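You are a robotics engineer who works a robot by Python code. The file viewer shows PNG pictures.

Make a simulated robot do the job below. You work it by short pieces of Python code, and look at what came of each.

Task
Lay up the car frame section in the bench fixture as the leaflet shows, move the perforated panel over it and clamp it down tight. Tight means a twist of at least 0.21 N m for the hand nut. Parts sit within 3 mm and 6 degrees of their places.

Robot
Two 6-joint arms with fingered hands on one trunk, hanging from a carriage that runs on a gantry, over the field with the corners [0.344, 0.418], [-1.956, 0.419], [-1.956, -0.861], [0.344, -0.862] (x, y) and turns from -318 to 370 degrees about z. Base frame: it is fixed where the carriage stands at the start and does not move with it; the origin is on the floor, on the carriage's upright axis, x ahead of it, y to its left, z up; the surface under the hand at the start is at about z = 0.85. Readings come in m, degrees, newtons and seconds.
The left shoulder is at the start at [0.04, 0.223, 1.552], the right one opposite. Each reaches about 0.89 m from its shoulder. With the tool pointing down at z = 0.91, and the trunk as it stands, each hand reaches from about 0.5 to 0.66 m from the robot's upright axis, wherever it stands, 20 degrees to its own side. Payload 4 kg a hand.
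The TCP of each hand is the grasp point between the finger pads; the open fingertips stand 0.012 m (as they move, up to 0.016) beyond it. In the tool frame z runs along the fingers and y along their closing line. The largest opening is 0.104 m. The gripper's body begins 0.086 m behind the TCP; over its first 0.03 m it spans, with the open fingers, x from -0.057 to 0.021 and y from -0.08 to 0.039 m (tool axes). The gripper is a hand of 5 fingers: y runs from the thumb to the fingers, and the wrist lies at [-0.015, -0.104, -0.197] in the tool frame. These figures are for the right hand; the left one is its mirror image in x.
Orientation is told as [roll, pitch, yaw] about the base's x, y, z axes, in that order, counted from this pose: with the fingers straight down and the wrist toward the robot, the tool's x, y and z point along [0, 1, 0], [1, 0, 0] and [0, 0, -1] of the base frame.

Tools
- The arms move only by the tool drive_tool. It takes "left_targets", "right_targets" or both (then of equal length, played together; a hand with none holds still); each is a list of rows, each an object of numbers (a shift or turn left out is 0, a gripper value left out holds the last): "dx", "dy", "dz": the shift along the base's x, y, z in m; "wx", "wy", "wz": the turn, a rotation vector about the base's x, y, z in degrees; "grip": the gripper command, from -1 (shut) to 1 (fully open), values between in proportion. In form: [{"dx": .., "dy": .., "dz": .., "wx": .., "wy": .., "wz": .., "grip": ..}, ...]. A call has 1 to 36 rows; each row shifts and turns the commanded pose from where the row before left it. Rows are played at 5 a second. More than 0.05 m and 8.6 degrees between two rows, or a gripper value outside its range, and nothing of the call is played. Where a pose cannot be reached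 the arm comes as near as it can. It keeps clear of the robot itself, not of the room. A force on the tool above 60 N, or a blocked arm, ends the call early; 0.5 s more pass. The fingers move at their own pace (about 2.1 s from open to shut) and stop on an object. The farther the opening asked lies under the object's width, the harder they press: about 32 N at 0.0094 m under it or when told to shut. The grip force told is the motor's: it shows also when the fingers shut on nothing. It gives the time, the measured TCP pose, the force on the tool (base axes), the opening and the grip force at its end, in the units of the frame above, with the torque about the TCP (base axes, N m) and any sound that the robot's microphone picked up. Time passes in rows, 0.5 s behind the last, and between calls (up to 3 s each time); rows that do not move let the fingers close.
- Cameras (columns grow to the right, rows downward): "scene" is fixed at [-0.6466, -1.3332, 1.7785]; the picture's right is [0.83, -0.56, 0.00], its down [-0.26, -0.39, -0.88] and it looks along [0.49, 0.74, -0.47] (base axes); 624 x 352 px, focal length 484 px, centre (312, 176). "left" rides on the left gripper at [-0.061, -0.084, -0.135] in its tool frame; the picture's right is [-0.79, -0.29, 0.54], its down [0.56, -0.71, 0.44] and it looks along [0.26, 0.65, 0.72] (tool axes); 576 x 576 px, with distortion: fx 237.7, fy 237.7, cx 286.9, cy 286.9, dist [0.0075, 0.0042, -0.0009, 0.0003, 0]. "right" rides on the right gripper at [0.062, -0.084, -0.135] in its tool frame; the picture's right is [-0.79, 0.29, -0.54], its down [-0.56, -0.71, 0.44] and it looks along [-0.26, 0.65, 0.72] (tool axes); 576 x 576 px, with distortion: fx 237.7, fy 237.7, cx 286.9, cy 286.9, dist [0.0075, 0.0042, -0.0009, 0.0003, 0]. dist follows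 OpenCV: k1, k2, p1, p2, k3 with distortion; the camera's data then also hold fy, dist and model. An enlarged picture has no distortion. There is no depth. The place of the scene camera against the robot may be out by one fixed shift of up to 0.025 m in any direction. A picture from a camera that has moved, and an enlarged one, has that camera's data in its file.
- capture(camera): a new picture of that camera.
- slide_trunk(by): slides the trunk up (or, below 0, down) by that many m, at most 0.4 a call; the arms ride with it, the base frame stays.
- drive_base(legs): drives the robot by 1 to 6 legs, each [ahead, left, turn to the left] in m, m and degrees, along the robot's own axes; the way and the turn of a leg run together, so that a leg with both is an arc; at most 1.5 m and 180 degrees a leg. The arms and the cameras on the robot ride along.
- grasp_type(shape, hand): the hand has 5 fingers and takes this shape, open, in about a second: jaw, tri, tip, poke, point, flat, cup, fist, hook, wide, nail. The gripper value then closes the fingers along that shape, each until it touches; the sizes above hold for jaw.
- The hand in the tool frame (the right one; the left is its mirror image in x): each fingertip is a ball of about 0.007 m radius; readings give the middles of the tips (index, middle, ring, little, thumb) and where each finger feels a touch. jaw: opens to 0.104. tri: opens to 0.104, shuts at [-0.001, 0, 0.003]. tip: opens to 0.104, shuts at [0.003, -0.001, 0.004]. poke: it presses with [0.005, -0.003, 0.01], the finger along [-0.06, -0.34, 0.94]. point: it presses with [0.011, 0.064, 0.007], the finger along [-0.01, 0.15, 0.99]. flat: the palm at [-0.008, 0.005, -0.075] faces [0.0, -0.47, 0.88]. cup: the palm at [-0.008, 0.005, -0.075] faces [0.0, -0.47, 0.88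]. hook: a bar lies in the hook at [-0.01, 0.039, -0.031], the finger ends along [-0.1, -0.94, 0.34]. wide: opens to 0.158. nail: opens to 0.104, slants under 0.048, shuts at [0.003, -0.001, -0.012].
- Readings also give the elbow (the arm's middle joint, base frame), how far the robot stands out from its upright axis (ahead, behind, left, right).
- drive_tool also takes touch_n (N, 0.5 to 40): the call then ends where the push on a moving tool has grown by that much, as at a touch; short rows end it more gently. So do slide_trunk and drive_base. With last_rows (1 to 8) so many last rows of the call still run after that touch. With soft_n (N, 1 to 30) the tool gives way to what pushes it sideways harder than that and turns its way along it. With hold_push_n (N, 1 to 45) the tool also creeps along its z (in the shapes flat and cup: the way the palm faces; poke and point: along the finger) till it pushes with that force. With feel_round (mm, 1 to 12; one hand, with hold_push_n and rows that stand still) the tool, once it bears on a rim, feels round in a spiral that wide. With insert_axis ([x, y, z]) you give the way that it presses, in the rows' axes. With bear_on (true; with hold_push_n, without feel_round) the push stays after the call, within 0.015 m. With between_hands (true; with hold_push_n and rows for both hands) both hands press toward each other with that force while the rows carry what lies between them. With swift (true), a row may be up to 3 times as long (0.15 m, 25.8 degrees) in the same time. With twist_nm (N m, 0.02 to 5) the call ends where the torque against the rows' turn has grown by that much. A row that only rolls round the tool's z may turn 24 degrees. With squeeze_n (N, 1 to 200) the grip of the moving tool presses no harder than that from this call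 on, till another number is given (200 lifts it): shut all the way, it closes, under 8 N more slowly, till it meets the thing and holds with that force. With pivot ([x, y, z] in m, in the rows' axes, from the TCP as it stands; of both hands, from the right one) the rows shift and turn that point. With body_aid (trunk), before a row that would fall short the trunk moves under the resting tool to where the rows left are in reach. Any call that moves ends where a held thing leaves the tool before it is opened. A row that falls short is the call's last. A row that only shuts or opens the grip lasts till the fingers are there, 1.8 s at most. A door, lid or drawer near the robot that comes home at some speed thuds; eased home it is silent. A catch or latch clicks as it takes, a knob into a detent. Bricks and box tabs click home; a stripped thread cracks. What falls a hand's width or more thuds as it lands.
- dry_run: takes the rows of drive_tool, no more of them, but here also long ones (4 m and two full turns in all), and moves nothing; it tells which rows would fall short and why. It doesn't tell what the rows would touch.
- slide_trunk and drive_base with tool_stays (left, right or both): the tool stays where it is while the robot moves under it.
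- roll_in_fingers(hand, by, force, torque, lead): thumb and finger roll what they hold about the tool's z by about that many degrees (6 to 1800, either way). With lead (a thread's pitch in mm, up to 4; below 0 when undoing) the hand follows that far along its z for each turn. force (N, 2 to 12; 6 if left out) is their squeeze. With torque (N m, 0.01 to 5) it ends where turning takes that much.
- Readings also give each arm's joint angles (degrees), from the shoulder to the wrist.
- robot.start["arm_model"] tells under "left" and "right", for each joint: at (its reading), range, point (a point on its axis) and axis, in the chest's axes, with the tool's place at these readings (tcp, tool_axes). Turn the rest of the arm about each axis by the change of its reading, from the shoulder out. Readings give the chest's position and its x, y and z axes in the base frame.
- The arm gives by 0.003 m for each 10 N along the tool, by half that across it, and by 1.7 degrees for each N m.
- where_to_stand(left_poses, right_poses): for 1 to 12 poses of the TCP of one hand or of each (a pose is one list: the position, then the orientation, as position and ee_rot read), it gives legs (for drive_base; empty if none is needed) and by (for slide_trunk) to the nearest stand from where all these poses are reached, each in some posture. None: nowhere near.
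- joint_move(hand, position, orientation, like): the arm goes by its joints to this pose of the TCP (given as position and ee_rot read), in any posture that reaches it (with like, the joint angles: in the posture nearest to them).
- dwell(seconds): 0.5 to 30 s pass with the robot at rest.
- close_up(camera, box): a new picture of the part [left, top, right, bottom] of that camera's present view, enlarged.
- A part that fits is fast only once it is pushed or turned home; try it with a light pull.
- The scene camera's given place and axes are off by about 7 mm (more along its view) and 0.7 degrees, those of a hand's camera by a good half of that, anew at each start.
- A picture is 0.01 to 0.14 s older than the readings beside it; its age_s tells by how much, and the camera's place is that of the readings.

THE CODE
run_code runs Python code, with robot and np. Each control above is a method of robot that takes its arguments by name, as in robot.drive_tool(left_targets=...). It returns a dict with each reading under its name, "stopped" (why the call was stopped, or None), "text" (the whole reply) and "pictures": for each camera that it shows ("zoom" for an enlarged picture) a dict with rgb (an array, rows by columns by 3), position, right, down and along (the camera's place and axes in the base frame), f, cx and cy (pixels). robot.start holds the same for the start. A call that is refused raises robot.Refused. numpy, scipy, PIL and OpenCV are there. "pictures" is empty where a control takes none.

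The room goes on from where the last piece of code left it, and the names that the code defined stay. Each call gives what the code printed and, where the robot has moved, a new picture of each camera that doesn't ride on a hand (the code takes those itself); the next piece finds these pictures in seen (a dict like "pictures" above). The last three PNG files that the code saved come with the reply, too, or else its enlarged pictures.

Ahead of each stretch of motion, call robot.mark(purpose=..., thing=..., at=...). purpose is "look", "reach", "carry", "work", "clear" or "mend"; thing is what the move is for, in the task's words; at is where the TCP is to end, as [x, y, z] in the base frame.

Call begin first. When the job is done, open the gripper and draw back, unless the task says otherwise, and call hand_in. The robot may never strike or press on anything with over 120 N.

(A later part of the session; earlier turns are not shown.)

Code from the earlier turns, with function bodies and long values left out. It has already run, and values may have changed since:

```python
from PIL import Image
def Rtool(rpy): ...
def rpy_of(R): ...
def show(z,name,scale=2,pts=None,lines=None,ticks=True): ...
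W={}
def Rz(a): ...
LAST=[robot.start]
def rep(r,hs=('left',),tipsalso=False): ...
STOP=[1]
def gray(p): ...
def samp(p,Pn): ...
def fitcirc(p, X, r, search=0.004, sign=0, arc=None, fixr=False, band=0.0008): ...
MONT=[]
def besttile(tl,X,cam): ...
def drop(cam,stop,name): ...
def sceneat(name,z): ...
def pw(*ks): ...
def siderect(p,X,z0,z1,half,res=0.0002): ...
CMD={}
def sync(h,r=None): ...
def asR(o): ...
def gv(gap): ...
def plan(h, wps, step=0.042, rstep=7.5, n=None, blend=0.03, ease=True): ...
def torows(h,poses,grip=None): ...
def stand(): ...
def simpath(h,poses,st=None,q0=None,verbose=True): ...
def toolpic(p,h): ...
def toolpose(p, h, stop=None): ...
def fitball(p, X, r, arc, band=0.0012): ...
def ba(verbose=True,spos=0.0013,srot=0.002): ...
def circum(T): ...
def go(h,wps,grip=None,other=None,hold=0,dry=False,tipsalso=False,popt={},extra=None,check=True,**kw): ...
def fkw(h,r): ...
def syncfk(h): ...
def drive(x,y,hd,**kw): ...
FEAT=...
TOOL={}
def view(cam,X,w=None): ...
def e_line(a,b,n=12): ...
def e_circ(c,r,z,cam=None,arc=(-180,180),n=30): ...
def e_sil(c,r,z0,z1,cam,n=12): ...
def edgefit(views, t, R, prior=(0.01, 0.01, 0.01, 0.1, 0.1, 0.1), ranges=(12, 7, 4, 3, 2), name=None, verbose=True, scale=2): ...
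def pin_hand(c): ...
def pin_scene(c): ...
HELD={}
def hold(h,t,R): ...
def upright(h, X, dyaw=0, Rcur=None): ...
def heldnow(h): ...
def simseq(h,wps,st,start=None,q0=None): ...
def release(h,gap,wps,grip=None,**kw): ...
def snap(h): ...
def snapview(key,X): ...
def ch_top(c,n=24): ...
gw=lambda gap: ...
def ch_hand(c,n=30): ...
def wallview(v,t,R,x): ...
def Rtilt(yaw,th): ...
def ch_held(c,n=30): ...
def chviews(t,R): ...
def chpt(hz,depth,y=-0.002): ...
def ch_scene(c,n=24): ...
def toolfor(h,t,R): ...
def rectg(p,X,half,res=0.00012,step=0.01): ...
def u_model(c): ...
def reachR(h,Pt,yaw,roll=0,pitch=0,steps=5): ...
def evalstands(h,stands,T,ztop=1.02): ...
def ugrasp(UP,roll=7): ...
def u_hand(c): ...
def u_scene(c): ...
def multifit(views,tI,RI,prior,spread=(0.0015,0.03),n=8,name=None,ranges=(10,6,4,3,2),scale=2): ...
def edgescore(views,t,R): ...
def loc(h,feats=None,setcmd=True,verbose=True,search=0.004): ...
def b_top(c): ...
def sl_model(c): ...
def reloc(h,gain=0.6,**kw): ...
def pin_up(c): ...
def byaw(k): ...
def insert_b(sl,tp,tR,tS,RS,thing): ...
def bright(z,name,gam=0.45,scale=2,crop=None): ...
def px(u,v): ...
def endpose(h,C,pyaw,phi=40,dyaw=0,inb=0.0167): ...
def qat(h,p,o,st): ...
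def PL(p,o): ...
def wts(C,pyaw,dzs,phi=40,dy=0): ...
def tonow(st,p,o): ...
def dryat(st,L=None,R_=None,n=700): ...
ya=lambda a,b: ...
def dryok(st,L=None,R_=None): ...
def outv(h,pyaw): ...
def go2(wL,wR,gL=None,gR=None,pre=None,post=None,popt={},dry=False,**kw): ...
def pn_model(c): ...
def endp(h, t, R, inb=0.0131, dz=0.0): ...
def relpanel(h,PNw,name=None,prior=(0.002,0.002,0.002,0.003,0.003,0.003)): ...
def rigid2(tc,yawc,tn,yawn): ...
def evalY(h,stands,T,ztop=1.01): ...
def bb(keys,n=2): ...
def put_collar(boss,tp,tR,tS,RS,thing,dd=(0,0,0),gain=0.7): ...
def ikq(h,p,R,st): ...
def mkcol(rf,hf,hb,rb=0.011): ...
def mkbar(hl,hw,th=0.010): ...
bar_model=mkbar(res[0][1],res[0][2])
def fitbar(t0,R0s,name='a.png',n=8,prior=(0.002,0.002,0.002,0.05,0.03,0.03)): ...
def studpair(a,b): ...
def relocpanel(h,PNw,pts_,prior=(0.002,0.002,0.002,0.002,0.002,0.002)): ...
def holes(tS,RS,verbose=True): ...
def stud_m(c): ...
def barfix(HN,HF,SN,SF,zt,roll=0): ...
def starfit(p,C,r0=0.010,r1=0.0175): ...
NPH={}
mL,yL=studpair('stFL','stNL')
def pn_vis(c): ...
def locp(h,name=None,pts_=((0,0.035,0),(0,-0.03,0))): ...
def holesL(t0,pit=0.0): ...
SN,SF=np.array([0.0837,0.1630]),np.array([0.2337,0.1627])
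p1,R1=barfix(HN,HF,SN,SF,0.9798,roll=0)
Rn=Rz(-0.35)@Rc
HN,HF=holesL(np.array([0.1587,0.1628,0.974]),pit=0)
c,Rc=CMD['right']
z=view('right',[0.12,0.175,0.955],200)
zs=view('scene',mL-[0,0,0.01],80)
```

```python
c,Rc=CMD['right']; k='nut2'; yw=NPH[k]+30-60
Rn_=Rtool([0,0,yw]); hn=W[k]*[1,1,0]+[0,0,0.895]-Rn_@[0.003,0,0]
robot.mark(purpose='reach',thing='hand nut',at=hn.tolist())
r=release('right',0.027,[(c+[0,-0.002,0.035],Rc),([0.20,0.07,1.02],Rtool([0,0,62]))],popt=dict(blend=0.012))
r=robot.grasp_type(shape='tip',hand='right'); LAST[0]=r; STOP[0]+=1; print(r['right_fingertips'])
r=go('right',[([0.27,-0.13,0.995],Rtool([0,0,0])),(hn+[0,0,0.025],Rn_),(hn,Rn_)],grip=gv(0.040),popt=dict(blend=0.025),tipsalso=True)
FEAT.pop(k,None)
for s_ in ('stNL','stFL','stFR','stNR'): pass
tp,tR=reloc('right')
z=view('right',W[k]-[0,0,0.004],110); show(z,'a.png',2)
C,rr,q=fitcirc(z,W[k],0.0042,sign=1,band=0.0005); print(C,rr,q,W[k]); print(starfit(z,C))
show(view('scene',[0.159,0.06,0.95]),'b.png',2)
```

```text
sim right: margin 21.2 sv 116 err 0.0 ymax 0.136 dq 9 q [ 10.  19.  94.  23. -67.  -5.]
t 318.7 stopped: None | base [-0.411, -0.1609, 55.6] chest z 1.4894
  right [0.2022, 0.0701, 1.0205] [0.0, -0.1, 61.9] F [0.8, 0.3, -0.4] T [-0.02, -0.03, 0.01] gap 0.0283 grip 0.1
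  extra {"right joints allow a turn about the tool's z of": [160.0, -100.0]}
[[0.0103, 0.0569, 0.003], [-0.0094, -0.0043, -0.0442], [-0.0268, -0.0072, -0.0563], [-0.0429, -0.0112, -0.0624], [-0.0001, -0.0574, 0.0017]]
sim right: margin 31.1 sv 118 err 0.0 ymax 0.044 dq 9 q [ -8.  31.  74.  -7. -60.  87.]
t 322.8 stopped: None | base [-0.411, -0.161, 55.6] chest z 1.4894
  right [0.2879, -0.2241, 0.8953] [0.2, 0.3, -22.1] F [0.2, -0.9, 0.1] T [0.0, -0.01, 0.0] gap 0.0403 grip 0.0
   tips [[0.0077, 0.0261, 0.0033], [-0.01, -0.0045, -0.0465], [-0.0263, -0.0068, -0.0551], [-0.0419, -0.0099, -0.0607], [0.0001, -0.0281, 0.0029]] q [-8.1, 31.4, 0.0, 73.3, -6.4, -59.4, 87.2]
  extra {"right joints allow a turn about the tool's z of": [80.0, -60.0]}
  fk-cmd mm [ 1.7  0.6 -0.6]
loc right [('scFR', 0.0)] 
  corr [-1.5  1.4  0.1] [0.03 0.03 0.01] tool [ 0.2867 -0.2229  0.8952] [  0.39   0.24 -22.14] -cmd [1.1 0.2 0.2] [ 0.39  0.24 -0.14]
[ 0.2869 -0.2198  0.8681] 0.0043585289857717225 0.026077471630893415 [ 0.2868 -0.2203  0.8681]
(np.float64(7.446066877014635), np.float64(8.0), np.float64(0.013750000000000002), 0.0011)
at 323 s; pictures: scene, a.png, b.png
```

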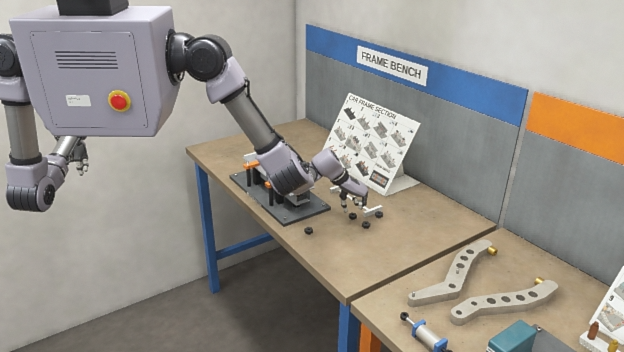

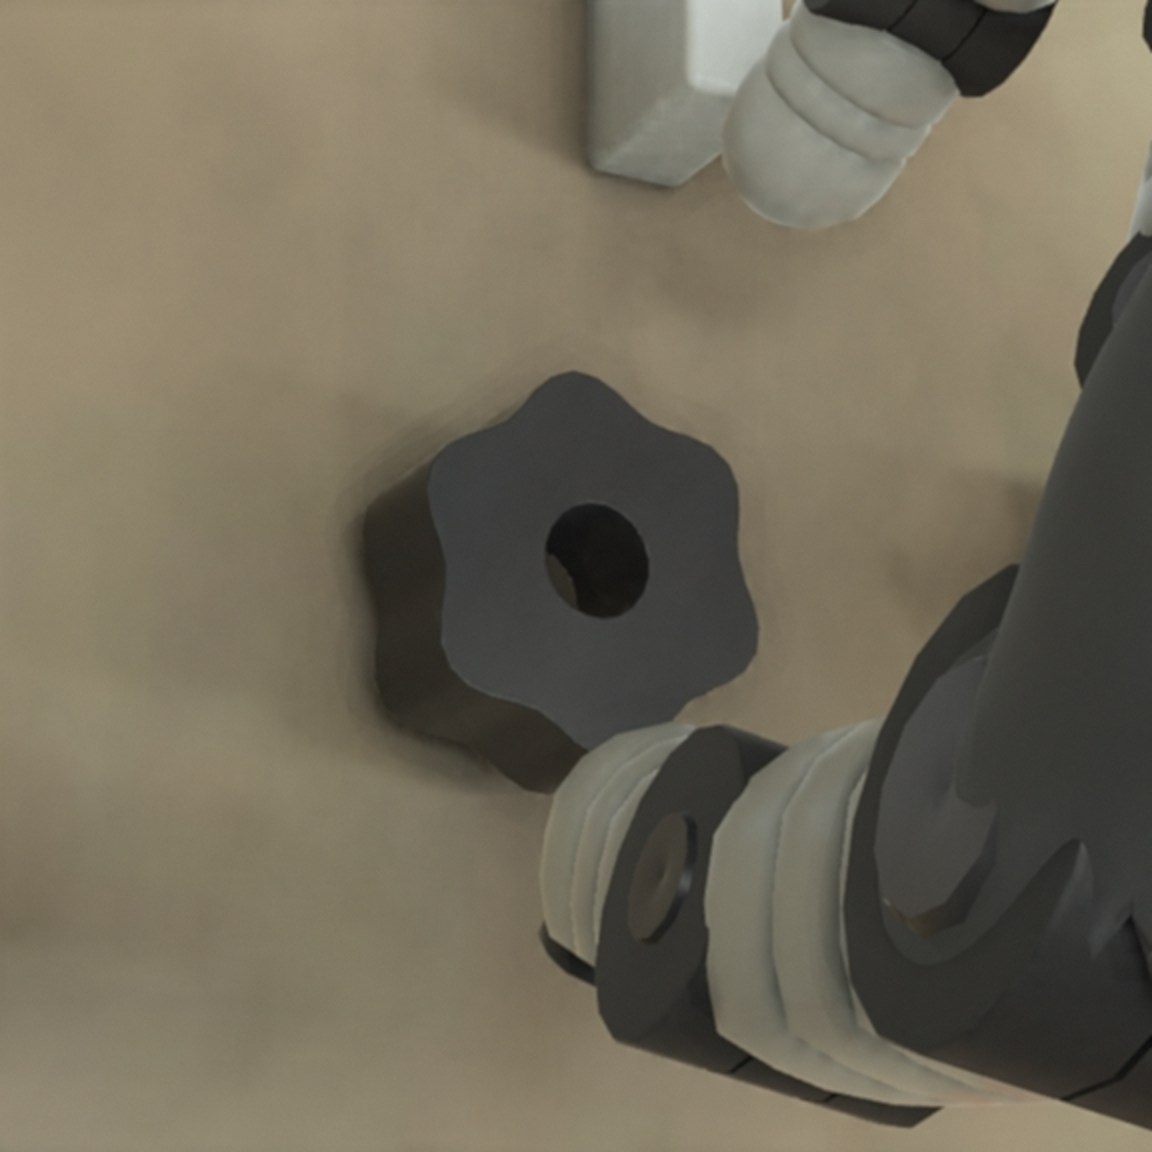

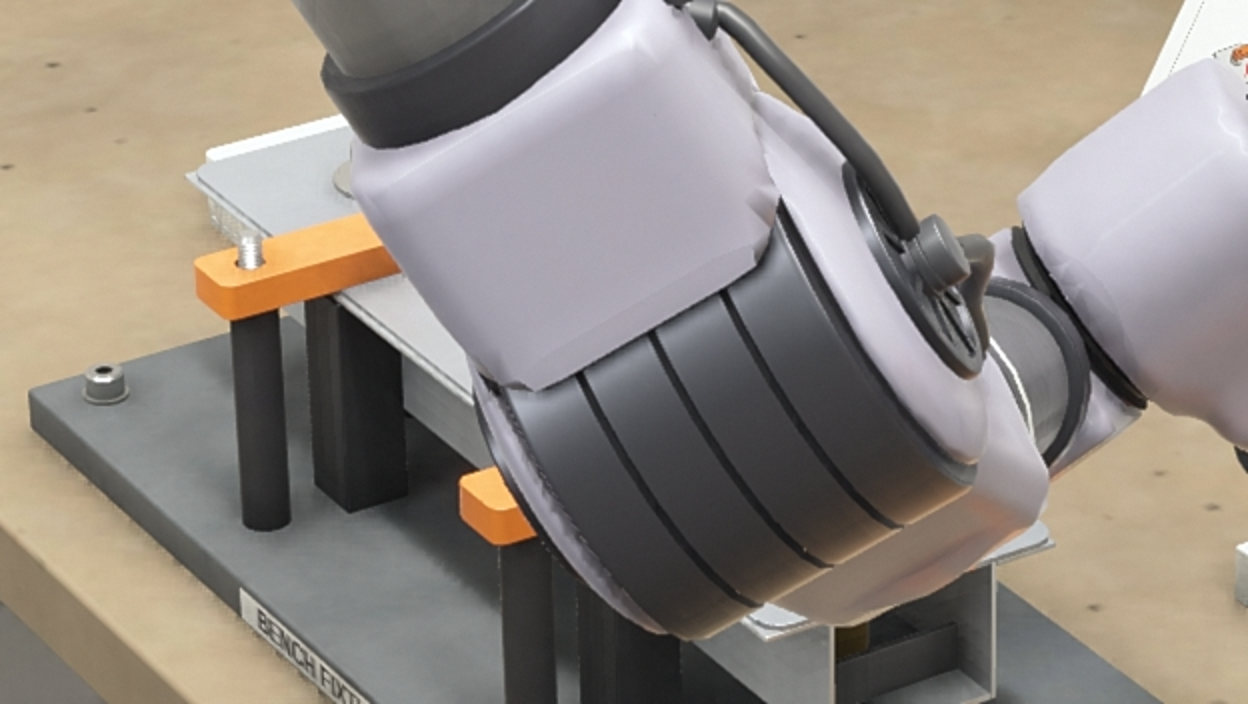

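```python
NC=np.array([0.0034,-0.001,0.0033])
def grasp_nut(C,ywv,thing):
    Rg=Rtool([0,0,ywv-10]); g=np.array([C[0],C[1],C[2]-0.005])-Rg@NC
    robot.mark(purpose='reach',thing=thing,at=g.tolist())
    r=go('right',[(g+[0,0,0.012],Rg),(g,Rg)],popt=dict(step=0.015,blend=0.004),extra=[dict(grip=gv(0.014)),{}],squeeze_n=9,tipsalso=True)
    z=view('right',C,130); show(z,'a.png',1); return Rg,g
Rg,g=grasp_nut(C,-22,'hand nut')
```

```text
sim right: margin 38.3 sv 106 err 0.0 ymax -0.108 dq 4 q [ -2.  27.  63. -11. -61.  94.]
t 325.3 stopped: None | base [-0.411, -0.161, 55.6] chest z 1.4894
  right [0.2881, -0.2221, 0.8657] [-0.2, 0.0, -31.9] F [-0.6, 0.2, 0.4] T [-0.03, 0.03, -0.03] gap 0.0261 grip 8.6
   tips [[0.008, 0.0189, 0.0036], [-0.0101, -0.0035, -0.0537], [-0.026, -0.0067, -0.0627], [-0.0416, -0.0087, -0.0675], [-0.0014, -0.0181, 0.0026]] q [-1.7, 27.2, 0.0, 62.8, -11.4, -60.4, 94.1]
  extra {'left_mean force': [-0.02, 0.45, -0.03], 'right_mean force': [-0.25, 0.26, 0.04], 'right_touch': [[0.0068, 0.0141, 0.0037], None, None, None, [0.0014, -0.0121, 0.002]], "right joints allow a turn about the tool's z of": [60.0, -70.0]}
  fk-cmd mm [ 1.   1.4 -0.4]
at 325 s; pictures: scene, a.png
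```

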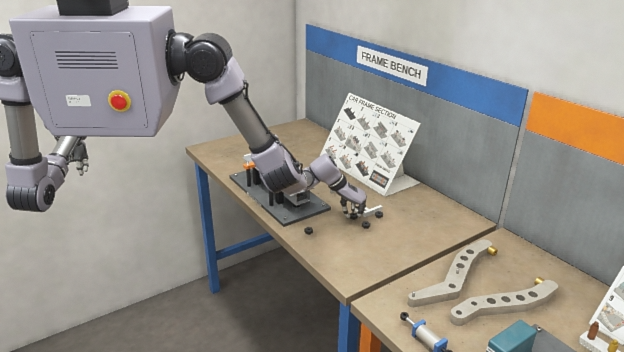

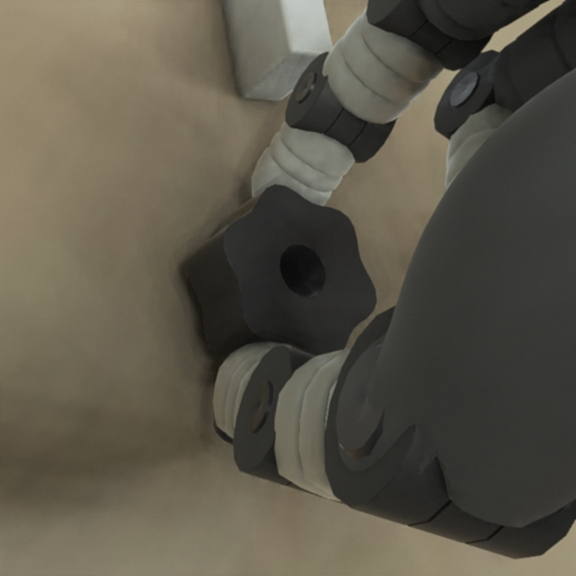

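```python
def nut_model(c,rm=0.01375,am=0.00115):   # frame: top centre, lobe along +x
    an=np.radians(np.arange(0,360,4.)); rr=rm+am*np.cos(6*an); X=np.c_[rr*np.cos(an),rr*np.sin(an),0*an]
    dr=-6*am*np.sin(6*an); T=np.c_[dr*np.cos(an)-rr*np.sin(an),dr*np.sin(an)+rr*np.cos(an),0*an]; T/=np.linalg.norm(T,axis=1)[:,None]
    a0=np.arctan2(c[1],c[0]); m=np.cos(an-a0)>0.5
    return [(X,T),e_circ((0,0),0.0043,0,None,n=30),(X[m]-[0,0,0.010],T[m])]
zz=view('right',C,130)
t,R=multifit([(zz,nut_model)],C,Rz(NPH['nut2']),prior=(0.002,0.002,0.0004,0.003,0.003,0.1),name='c.png',n=6)
TOOL['right']=toolpose(robot.capture(camera='right')['pictures']['right'],'right'); hold('right',t,R)
def carry_nut(st_,ys,thing):
    Rp=Rtool([0,0,ys]); hv=W[st_]+[0,0,0.0165+0.004]-Rp@HELD['right'][0]; c,Rc=CMD['right']; y0=rpy_of(Rc)[2]
    mid=0.6*c+0.4*hv; mid[2]=1.012; mid[0]+=0.02; d=(hv-c)*[1,1,0]; d/=np.linalg.norm(d)
    wps=[(c+[0,0,0.05],Rc),(mid,Rtool([0,0,0.65*y0+0.35*ys])),(hv-d*0.015+[0,0,0.028],Rp),(hv+[0,0,0.01],Rp),(hv,Rp)]
    robot.mark(purpose='carry',thing=thing,at=hv.tolist())
    return go('right',wps,popt=dict(blend=0.02),tipsalso=True)
r=carry_nut('stFR',75,'hand nut')
MONT.clear(); tp,tR=loc('right',setcmd=False); MONT.clear()
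t0,R0s=heldnow('right'); print(t0)
z=view('right',t0-[0,0,0.012],120); zs=view('scene',t0-[0,0,0.012],52); show(z,'a.png',1); show(zs,'b.png',1)
```

```text
scores [712.7, 326.0, 326.0, 279.6, 276.1, 267.1]
fit t [ 0.2891 -0.2227  0.869 ] rpy [1.32 0.18 9.05] inl ['111/150'] sd [0.05 0.11 0.15] [0.12 0.12 0.17]
held [ 0.0016  0.0011 -0.0014] axis in tool [-0.0166  0.0182 -0.9997]
sim right: margin 40.1 sv 105 err 0.0 ymax -0.030 dq 10 q [  3.  34.  90.  48. -58. -23.]
t 329.5 stopped: None | base [-0.411, -0.161, 55.6] chest z 1.4894
  right [0.2369, -0.0083, 0.9888] [-0.2, 0.0, 75.2] F [-0.2, 0.5, -0.4] T [-0.03, -0.01, -0.02] gap 0.0228 grip 9.1
   tips [[0.008, 0.0189, 0.0036], [-0.0102, -0.0024, -0.0591], [-0.0267, -0.0045, -0.0661], [-0.0431, -0.0072, -0.0701], [0.0002, -0.0185, 0.003]] q [3.3, 34.6, 0.0, 89.8, 48.0, -58.5, -23.2]
  extra {'right_touch': [[0.0062, 0.0139, 0.0045], None, None, None, [0.0028, -0.0132, 0.0028]], "right joints allow a turn about the tool's z of": [190.0, -90.0]}
  fk-cmd mm [ 1.7 -0.4  0.6]
loc right [('scFR', 0.3), ('stNL', 0.1), ('stFL', 0.5)] 
  corr [-1.1 -0.9  0.9] [ 0.04  0.03 -0.09] tool [ 0.2355 -0.0101  0.9902] [-0.22 -0.01 75.2 ] -cmd [ 0.9 -1.   2.4] [-0.22 -0.01  0.2 ]
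[ 0.2343 -0.0086  0.9916]
at 330 s; pictures: scene, c.png, a.png, b.png
```

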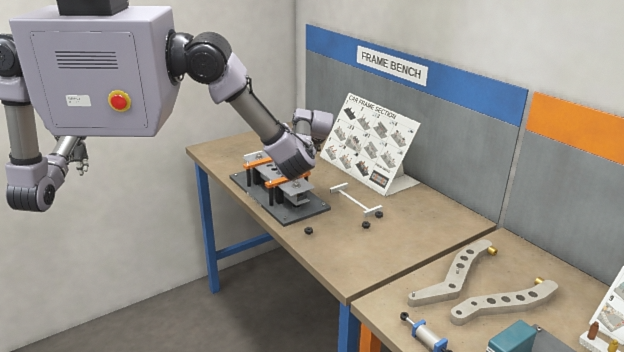

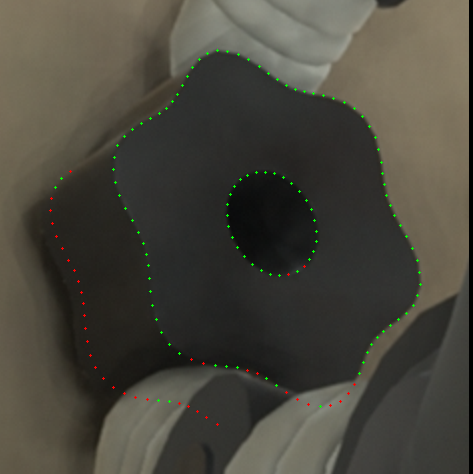

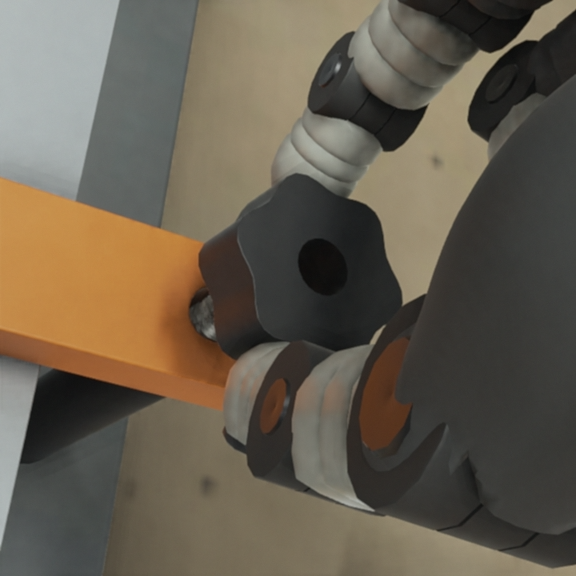

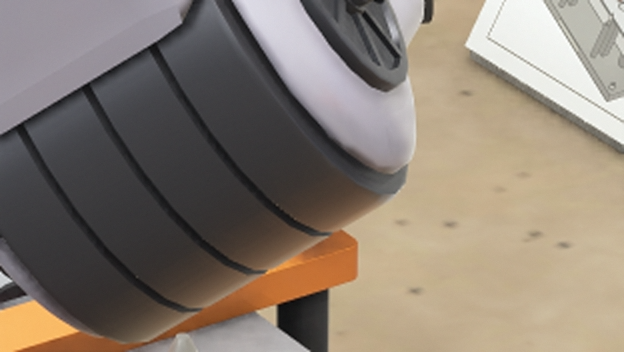

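```python
def mknut(th,rm=0.01375,am=0.00115,rh=0.0043):
    def f(c):
        an=np.radians(np.arange(0,360,4.)); rr=rm+am*np.cos(6*an); X=np.c_[rr*np.cos(an),rr*np.sin(an),0*an]
        dr=-6*am*np.sin(6*an); T=np.c_[dr*np.cos(an)-rr*np.sin(an),dr*np.sin(an)+rr*np.cos(an),0*an]; T/=np.linalg.norm(T,axis=1)[:,None]
        a0=np.arctan2(c[1],c[0]); m=np.cos(an-a0)>0.4
        return [(X,T),e_circ((0,0),rh,0,None,n=30),(X[m]-[0,0,th],T[m])]
    return f
# refine on the picture taken while the nut stood on the bench (tilt 0)
res=[]
for th in (0.010,0.011,0.0115,0.012,0.013):
    for rm,am in ((0.01375,0.00115),(0.0138,0.0012),(0.0139,0.0011),(0.0137,0.0013)):
        f=mknut(th,rm,am); t,R=edgefit([(zz,f)],np.array([0.2891,-0.2227,0.869]),Rz(9),prior=(0.002,0.002,0.002,1e-4,1e-4,0.05),ranges=(4,3,2),verbose=False); res.append((round(edgescore([(zz,f)],t,R)),th,rm,am,t))
res.sort(key=lambda a:-a[0]); print(res[:3]); nut_model=mknut(*res[0][1:4])
tS,RS=multifit([(z,nut_model)],t0,R0s,prior=(0.002,0.002,0.0003,0.05,0.05,0.1),name='a.png',n=10); print(RS[:,2]); print(tR.T@(tS-tp),tR.T@RS[:,2])
zb=view('right',W['stFR']-[0,0,0.04],130)
edgefit([(zb,stud_m)],np.array([*W['stFR'][:2],0.945]),np.eye(3),prior=(0.001,0.001,0.0003,1e-4,1e-4,1e-4),ranges=(8,4,3),name='b.png')
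show(view('right',W['stFR']-[0,0,0.01],48),'c.png',1,pts=np.c_[W['stFR'][0]+0.004*np.cos(np.arange(0,6.3,0.4)),W['stFR'][1]+0.004*np.sin(np.arange(0,6.3,0.4)),np.full(16,0.9566)])
```

```text
[(731, 0.012, 0.0139, 0.0011, array([ 0.2899, -0.2244,  0.8666])), (728, 0.012, 0.01375, 0.00115, array([ 0.2896, -0.2237,  0.8677])), (718, 0.013, 0.01375, 0.00115, array([ 0.2896, -0.2238,  0.8676]))]
scores [853.7, 830.0, 815.7, 805.3, 782.4, 779.6, 762.1, 364.9, 333.4, 298.9]
fit t [ 0.235  -0.0079  0.989 ] rpy [  0.75   0.18 113.97] inl ['120/154'] sd [0.07 0.06 0.12] [0.15 0.12 0.16]
[0.0107 0.0081 0.9999]
[0.0011 0.002  0.0012] [-0.012   0.0108 -0.9999]
fit t [ 0.2341 -0.0069  0.945 ] rpy [ 0.  0. -0.] inl ['20/52'] sd [0.17 0.13 0.29] [0.01 0.01 0.01]
at 330 s; pictures: a.png, b.png, c.png
```

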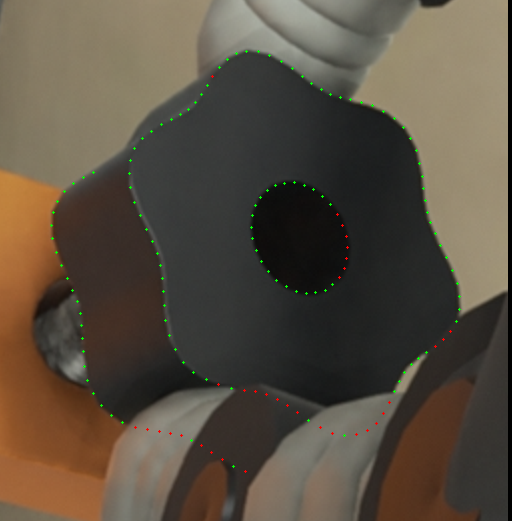

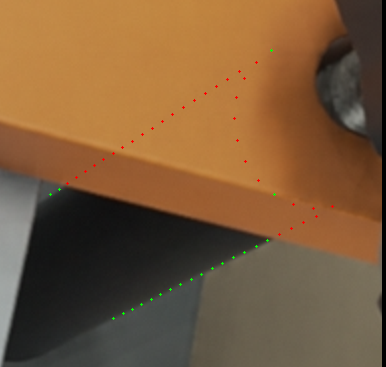

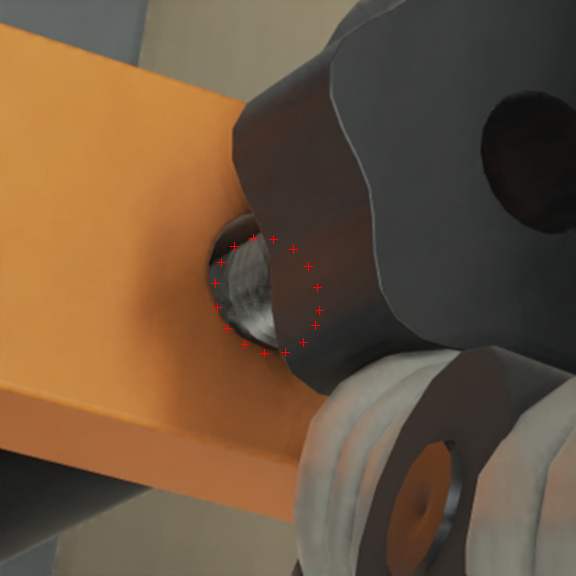

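```python
import inspect
print(FEAT.keys())
print(CMD['right'][0], rpy_of(CMD['right'][1]), HELD['right'], TOOL['right'][0])
v=view('right',np.array([0.2338,-0.0072,0.975]),90)
show(v,'a.png',2,pts=np.array([W['stFR'],tS]))
r=robot.capture(camera='right')['pictures']['right']; Image.fromarray(r['rgb']).save('b.png')
```

```text
dict_keys(['scNL', 'scFL', 'scFR', 'scNR', 'stNL', 'stFL', 'stFR', 'stNR', 'nut1', 'nut3', 'nut4'])
[ 0.2347 -0.0091  0.9878] [ 0.  0. 75.] (array([ 0.0016,  0.0011, -0.0014]), array([[ 0.654 ,  0.7563, -0.0166],
       [ 0.7565, -0.6538,  0.0182],
       [ 0.0029, -0.0244, -0.9997]])) [ 0.2355 -0.0101  0.9902]
at 330 s; pictures: a.png, b.png
```

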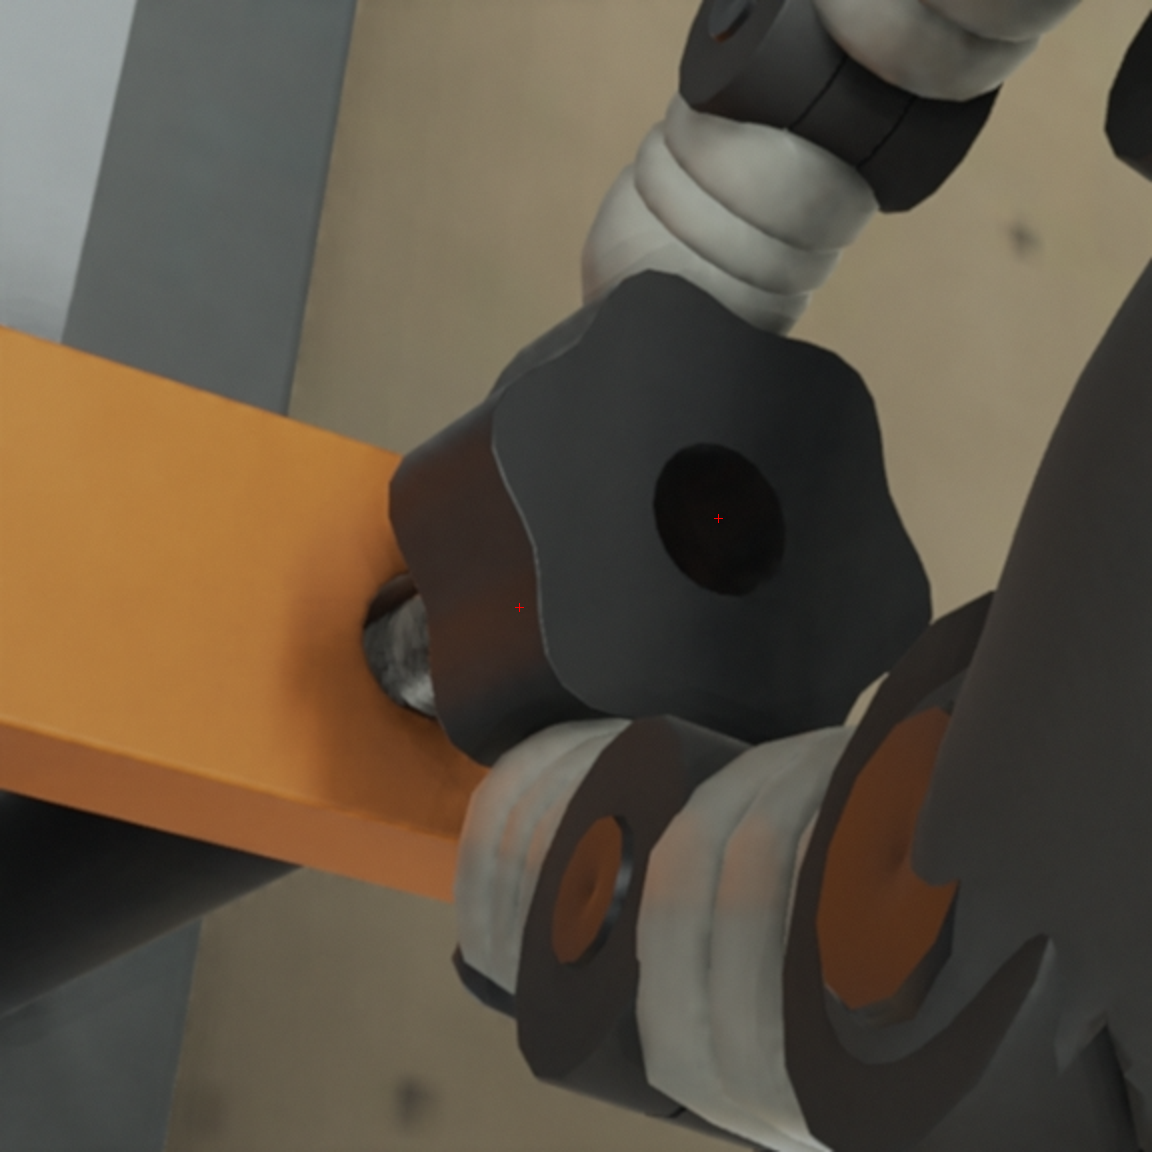

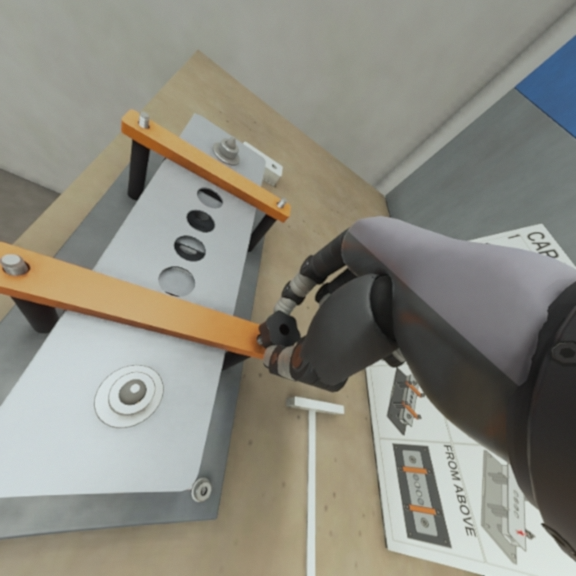

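```python
print(LAST[0]['right_fingertips'], LAST[0]['right_force'], LAST[0]['right_position'])
c,Rc=CMD['right']
p1=c+[-0.0007,0.0012,-0.002]; p2=p1+[0,0,-0.008]
robot.mark(purpose='carry',thing='hand nut',at=(p1+[0,0,-0.005]).tolist())
r=go('right',[(p1,Rc),(p2,Rc)],popt=dict(step=0.0016,blend=0.001,ease=False),touch_n=2.5,tipsalso=True)
tp,tR=loc('right',setcmd=False); MONT.clear()
t,R=heldnow('right'); print('held now',t,R[:,2])
v=view('right',np.array([0.2338,-0.0072,0.975]),90)
t2,R2=edgefit([(v,nut_model)],t,R,prior=(0.001,0.001,0.001,0.03,0.03,0.1),name='a.png')
print(r['text'][-600:])
```

```text
[[0.008, 0.0189, 0.0036], [-0.0102, -0.0024, -0.0591], [-0.0267, -0.0045, -0.0661], [-0.0431, -0.0072, -0.0701], [0.0002, -0.0185, 0.003]] [-0.2, 0.5, -0.4] [0.2369, -0.0083, 0.9888]
sim right: margin 44.3 sv 109 err 0.0 ymax -0.028 dq 0 q [  4.  33.  88.  48. -58. -24.]
t 331.7 stopped: stopped in row 7 (right hand): the force on the tool changed by as much as was asked; the commanded pose now lies on the row's line, as far along as the tool got | base [-0.411, -0.161, 55.6] chest z 1.4894
  right [0.2363, -0.0074, 0.9798] [-0.2, 0.0, 75.2] F [-0.4, -0.8, 0.2] T [0.01, -0.01, -0.02] gap 0.0228 grip 8.8
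   tips [[0.008, 0.0189, 0.0036], [-0.0102, -0.0024, -0.0591], [-0.0267, -0.0045, -0.0661], [-0.0431, -0.0072, -0.0701], [0.0002, -0.0185, 0.003]] q [3.8, 33.4, 0.0, 88.1, 47.6, -57.7, -24.6]
  extra {'right_touch': [[0.0061, 0.0128, 0.0034], None, None, None, [0.002, -0.0138, 0.0027]], "right joints allow a turn about the tool's z of": [180.0, -80.0], 'stopped in row 7 (right hand)': "the force on the tool changed by as much as was asked; the commanded pose now lies on the row's line, as far along as the tool got"}
loc right [('scFR', 0.2), ('stNL', 0.2)] 
  corr [-1.1 -1.9  1. ] [-0.03  0.07 -0.11] tool [ 0.2352 -0.0088  0.9801] [-0.2  -0.07 75.18] -cmd [-0.7 -1.6  0.9] [ 0.05 -0.04 -0.04]
held now [ 0.234  -0.0073  0.9815] [0.0169 0.0131 0.9998]
fit t [ 0.2346 -0.0069  0.9792] rpy [ -0.04  -0.1  113.73] inl ['113/154'] sd [0.05 0.05 0.1 ] [0.12 0.1  0.13]
0138, 0.0027]]
right_joint angles: [3.8, 33.4, 0.0, 88.1, 47.6, -57.7, -24.6]
right_elbow: [-0.0216, -0.3196, 1.2079]
right joints allow a turn about the tool's z of: [180.0, -80.0]
trunk travel left (down, up): [-0.663, 0.137]
robot x, y, heading: [-0.411, -0.161, 55.6]
stands out: [0.54, 0.094, 0.378, 0.541]
chest position: [-0.4111, -0.1613, 1.4894]
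chest axes: [[0.5639, 0.8258, 0.0], [-0.8258, 0.5639, -0.0001], [0.0, 0.0001, 1.0]]
stopped in row 7 (right hand): the force on the tool changed by as much as was asked; the commanded pose now lies on the row's line, as far along as the tool got
at 332 s; pictures: scene, a.png
```

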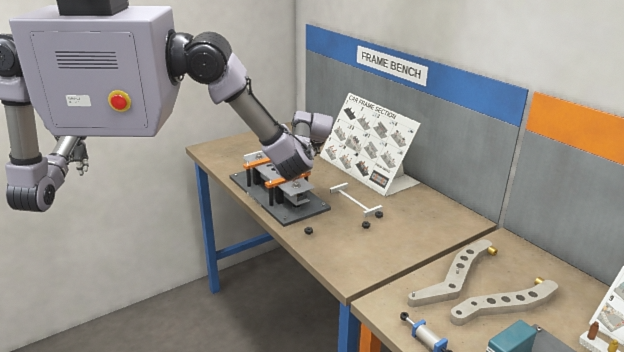

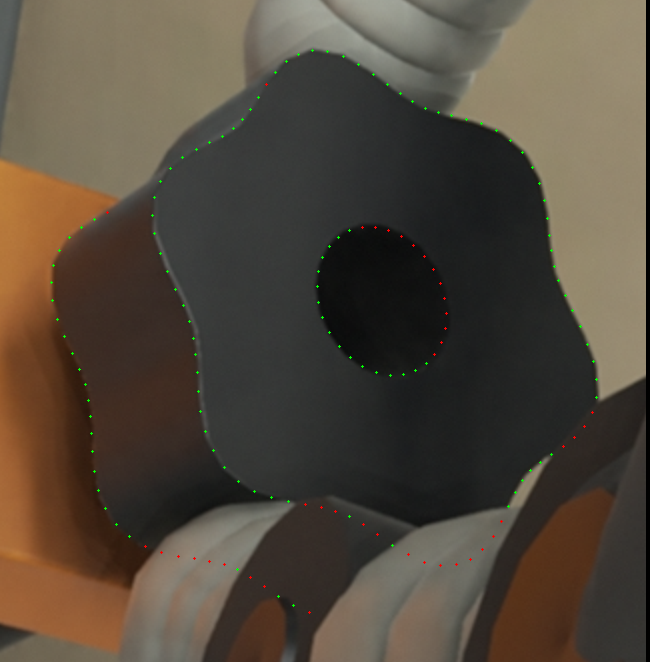

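```python
FEAT.pop('stFR',None)
robot.mark(purpose='work',thing='hand nut',at=[0.2345,-0.008,0.975])
r=robot.roll_in_fingers(hand='right',by=1440,lead=1.25,torque=0.08)
rep(r,('right',),True); STOP[0]+=1; syncfk('right')
tp,tR=loc('right',setcmd=False); MONT.clear()
v=view('right',np.array([0.2338,-0.0072,0.972]),110); show(v,'a.png',1)
print(r['text'][-700:])
```

```text
t 402.3 stopped: None | base [-0.411, -0.161, 55.6] chest z 1.4894
  right [0.2335, -0.0064, 0.9763] [0.6, -0.4, 40.0] F [0.5, -0.3, 1.0] T [-0.01, -0.01, 0.02] gap 0.034 grip 0.1
   tips [[0.0077, 0.0225, 0.0043], [-0.0099, -0.0038, -0.0468], [-0.026, -0.0073, -0.0556], [-0.042, -0.0091, -0.0619], [-0.001, -0.0238, 0.0031]] q [0.9, 23.7, 0.0, 91.5, 12.5, -56.5, 19.6]
  extra {'left_mean force': [0.02, 0.02, 0.01], 'right_mean force': [0.15, 0.03, 0.08], 'fingers rolled': 756.0, 'strokes': 8}
loc right [('stFL', 0.1), ('nut4', 0.1)] 
  corr [-2.5  0.2  1.8] [-0.03  0.01 -0.01] tool [ 0.2319 -0.0061  0.977 ] [ 0.56 -0.32 40.02] -cmd [-0.9 -0.1  1.5] [-0.01  0.03  0.01]
[0.5, -0.3, 1.0]
right_mean force: [0.15, 0.03, 0.08]
right_wrist_torque: [-0.01, -0.01, 0.02]
right_finger_gap: 0.034
right_grip_force: 0.1
right_shape: tip
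right_fingertips: [[0.0077, 0.0225, 0.0043], [-0.0099, -0.0038, -0.0468], [-0.026, -0.0073, -0.0556], [-0.042, -0.0091, -0.0619], [-0.001, -0.0238, 0.0031]]
right_joint angles: [0.9, 23.7, 0.0, 91.5, 12.5, -56.5, 19.6]
right_elbow: [-0.0719, -0.3027, 1.1732]
trunk travel left (down, up): [-0.663, 0.137]
robot x, y, heading: [-0.411, -0.161, 55.6]
stands out: [0.542, 0.094, 0.379, 0.511]
chest position: [-0.4112, -0.1613, 1.4894]
chest axes: [[0.5639, 0.8258, 0.0], [-0.8258, 0.5639, 0.0], [0.0, 0.0, 1.0]]
fingers rolled: 756.0
strokes: 8
at 402 s; pictures: scene, a.png
```

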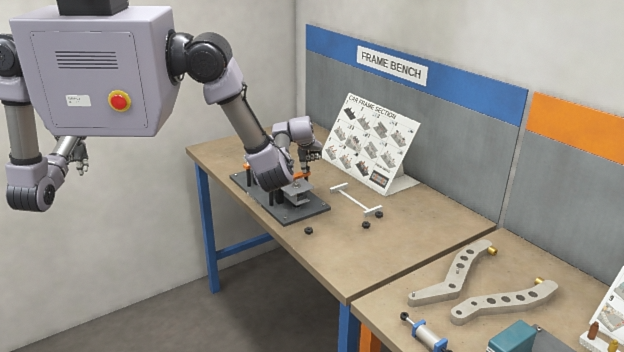

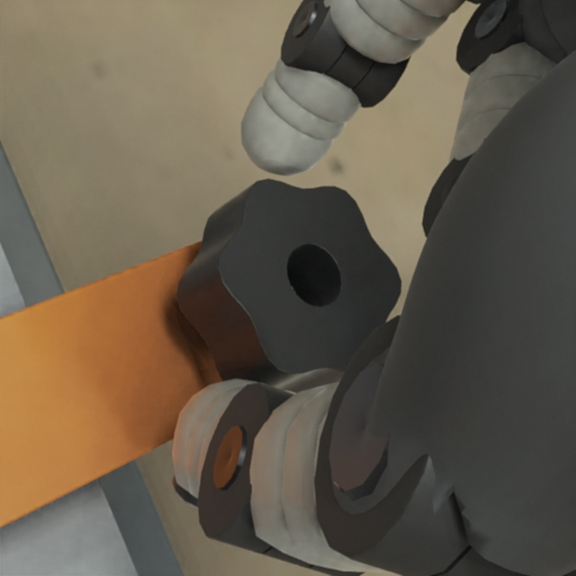

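```python
print(r['text'])
def nutfit(st_,zguess,name='a.png',cam='right',w=100):
    v=view(cam,W[st_]*[1,1,0]+[0,0,zguess-0.004],w)
    best=None
    C=fitcirc(v,np.array([W[st_][0]+0.0003,W[st_][1]+0.0004,zguess]),0.0043,search=0.005,sign=1,band=0.0005)[0]
    # slide along the ray to the stud axis
    o=np.asarray(v['position']); d=(C-o)/np.linalg.norm(C-o); a=W[st_][:2]+[0.0003,0.0004]; s=(a-o[:2])@d[:2]/(d[:2]@d[:2]); X=o+s*d
    print('hole ray meets the stud axis at',X,'miss mm',np.linalg.norm(X[:2]-a)*1e3)
    # lobe phase
    an=np.radians(np.arange(0,360,3.)); sc=[]
    for ph in range(0,60,2):
        rr=0.01375+0.00115*np.cos(6*(an-np.radians(ph))); D=np.c_[np.cos(an),np.sin(an),0*an]
        sc.append(np.sqrt(np.linalg.norm(samp(v,X+D*(rr+0.0004)[:,None])-samp(v,X+D*(rr-0.0004)[:,None]),axis=1)).mean())
    ph=2*int(np.argmax(sc))
    t,R=edgefit([(v,nut_model)],X,Rz(ph),prior=(0.001,0.001,0.002,0.03,0.03,0.1),name=name)
    return X,t,R
X,t,R=nutfit('stFR',0.979)
```

```text
time_s: 402.3
left_position: [-0.4565, 0.3193, 1.0208]
left_ee_rot: [0.1, 10.0, 70.6]
left_force: [0.2, -0.3, 0.4]
left_mean force: [0.02, 0.02, 0.01]
left_wrist_torque: [0.04, -0.02, -0.01]
left_finger_gap: 0.0217
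left_grip_force: 0.1
left_shape: tri
left_fingertips: [[-0.0072, 0.0167, 0.005], [0.0103, 0.018, 0.004], [0.026, -0.0073, -0.0563], [0.0426, -0.0089, -0.0622], [0.0006, -0.0191, 0.003]]
left_joint angles: [-11.7, 5.6, 0.0, 121.6, -2.4, -84.0, 17.0]
left_elbow: [-0.621, -0.0165, 1.1472]
right_position: [0.2335, -0.0064, 0.9763]
right_ee_rot: [0.6, -0.4, 40.0]
right_force: [0.5, -0.3, 1.0]
right_mean force: [0.15, 0.03, 0.08]
right_wrist_torque: [-0.01, -0.01, 0.02]
right_finger_gap: 0.034
right_grip_force: 0.1
right_shape: tip
right_fingertips: [[0.0077, 0.0225, 0.0043], [-0.0099, -0.0038, -0.0468], [-0.026, -0.0073, -0.0556], [-0.042, -0.0091, -0.0619], [-0.001, -0.0238, 0.0031]]
right_joint angles: [0.9, 23.7, 0.0, 91.5, 12.5, -56.5, 19.6]
right_elbow: [-0.0719, -0.3027, 1.1732]
trunk travel left (down, up): [-0.663, 0.137]
robot x, y, heading: [-0.411, -0.161, 55.6]
stands out: [0.542, 0.094, 0.379, 0.511]
chest position: [-0.4112, -0.1613, 1.4894]
chest axes: [[0.5639, 0.8258, 0.0], [-0.8258, 0.5639, 0.0], [0.0, 0.0, 1.0]]
fingers rolled: 756.0
strokes: 8
hole ray meets the stud axis at [ 0.2338 -0.0075  0.978 ] miss mm 0.25680010323176594
fit t [ 0.2347 -0.0074  0.9767] rpy [-0.26  0.06 37.38] inl ['118/153'] sd [0.09 0.02 0.12] [0.14 0.1  0.13]
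at 402 s; pictures: a.png
```

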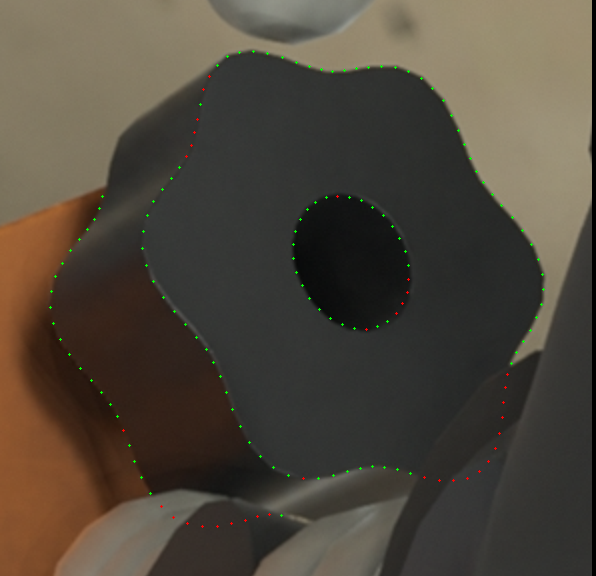

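```python
robot.mark(purpose='work',thing='hand nut',at=[0.2335,-0.007,0.9735])
r=robot.roll_in_fingers(hand='right',by=1080,lead=1.25,torque=0.08)
rep(r,('right',),True); STOP[0]+=1; syncfk('right')
tp,tR=loc('right',setcmd=False); MONT.clear()
X,t,R=nutfit('stFR',0.9755)
print('nut in tool',tR.T@(X-tp))
r0=robot.capture(camera='right')['pictures']['right']; Image.fromarray(r0['rgb']).save('b.png')
```

```text
t 482.1 stopped: the twist at the wrist rose to the torque asked for | base [-0.411, -0.161, 55.6] chest z 1.4894
  right [0.2314, -0.0063, 0.9766] [1.4, -0.6, 98.5] F [-0.1, -0.3, -0.3] T [0.02, 0.01, 0.02] gap 0.0363 grip 0.0
   tips [[0.0077, 0.0225, 0.0043], [-0.0099, -0.0038, -0.0468], [-0.0263, -0.0082, -0.0543], [-0.042, -0.0091, -0.0619], [-0.0003, -0.0238, 0.0023]] q [11.7, 35.3, 0.0, 77.5, 65.4, -68.9, -55.1]
  extra {'left_mean force': [-0.09, 0.3, 0.13], 'right_mean force': [0.55, -0.03, -0.12], 'fingers rolled': 721.0, 'strokes': 10}
loc right [('scFR', 0.0), ('stNL', 0.3), ('stFL', 0.2), ('stNR', 0.2)] 
  corr [-0.7 -0.5  2.1] [-0.01  0.01 -0.07] tool [ 0.2311 -0.0081  0.9766] [ 1.38 -0.7  98.47] -cmd [-1.  -1.8  0.6] [ 0.07 -0.05 -0.02]
hole ray meets the stud axis at [ 0.2336 -0.0071  0.9752] miss mm 0.11653067353342553
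fit t [ 0.2341 -0.0062  0.9737] rpy [0.23 0.08 8.78] inl ['118/153'] sd [0.04 0.08 0.12] [0.13 0.13 0.14]
nut in tool [-0.0027  0.0006  0.0014]
at 482 s; pictures: scene, a.png, b.png
```

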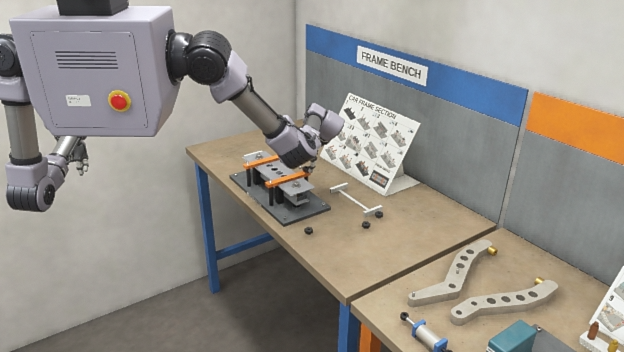

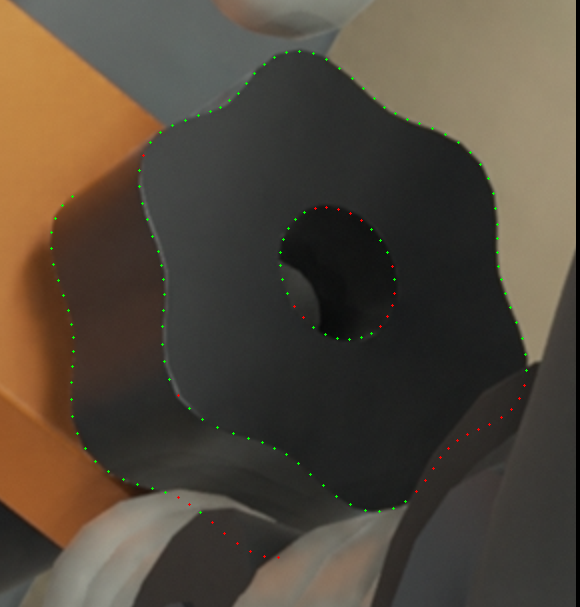

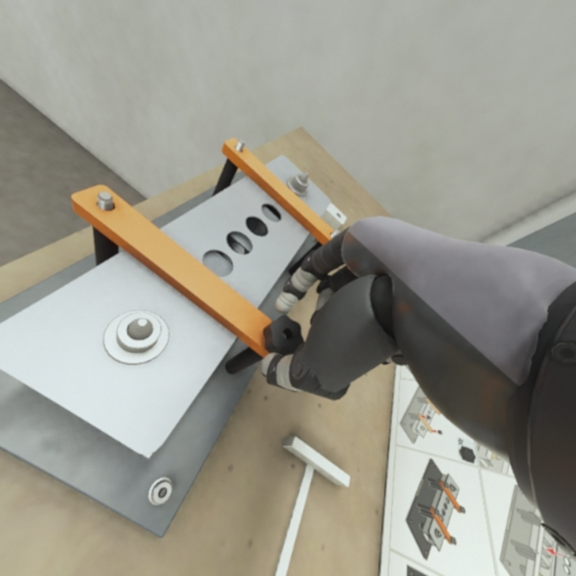

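```python
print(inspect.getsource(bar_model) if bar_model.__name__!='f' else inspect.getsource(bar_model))
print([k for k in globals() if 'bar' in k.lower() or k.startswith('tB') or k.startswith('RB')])
vs=view('scene',np.array([0.2335,-0.0075,0.962]),50); show(vs,'a.png',2)
v=view('right',np.array([0.0835,-0.0075,0.96]),80); show(v,'b.png',1)
v2=view('right',np.array([0.16,-0.0075,0.956]),290); show(v2,'c.png',2)
```

```text
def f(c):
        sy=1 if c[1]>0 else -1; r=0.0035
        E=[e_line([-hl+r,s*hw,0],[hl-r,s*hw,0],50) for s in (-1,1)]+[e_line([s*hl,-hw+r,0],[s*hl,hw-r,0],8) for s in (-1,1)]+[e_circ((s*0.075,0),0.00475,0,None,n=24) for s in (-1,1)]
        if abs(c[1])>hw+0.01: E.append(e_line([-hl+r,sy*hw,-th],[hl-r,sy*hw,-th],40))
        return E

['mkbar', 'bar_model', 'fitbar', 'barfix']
at 482 s; pictures: a.png, b.png, c.png
```

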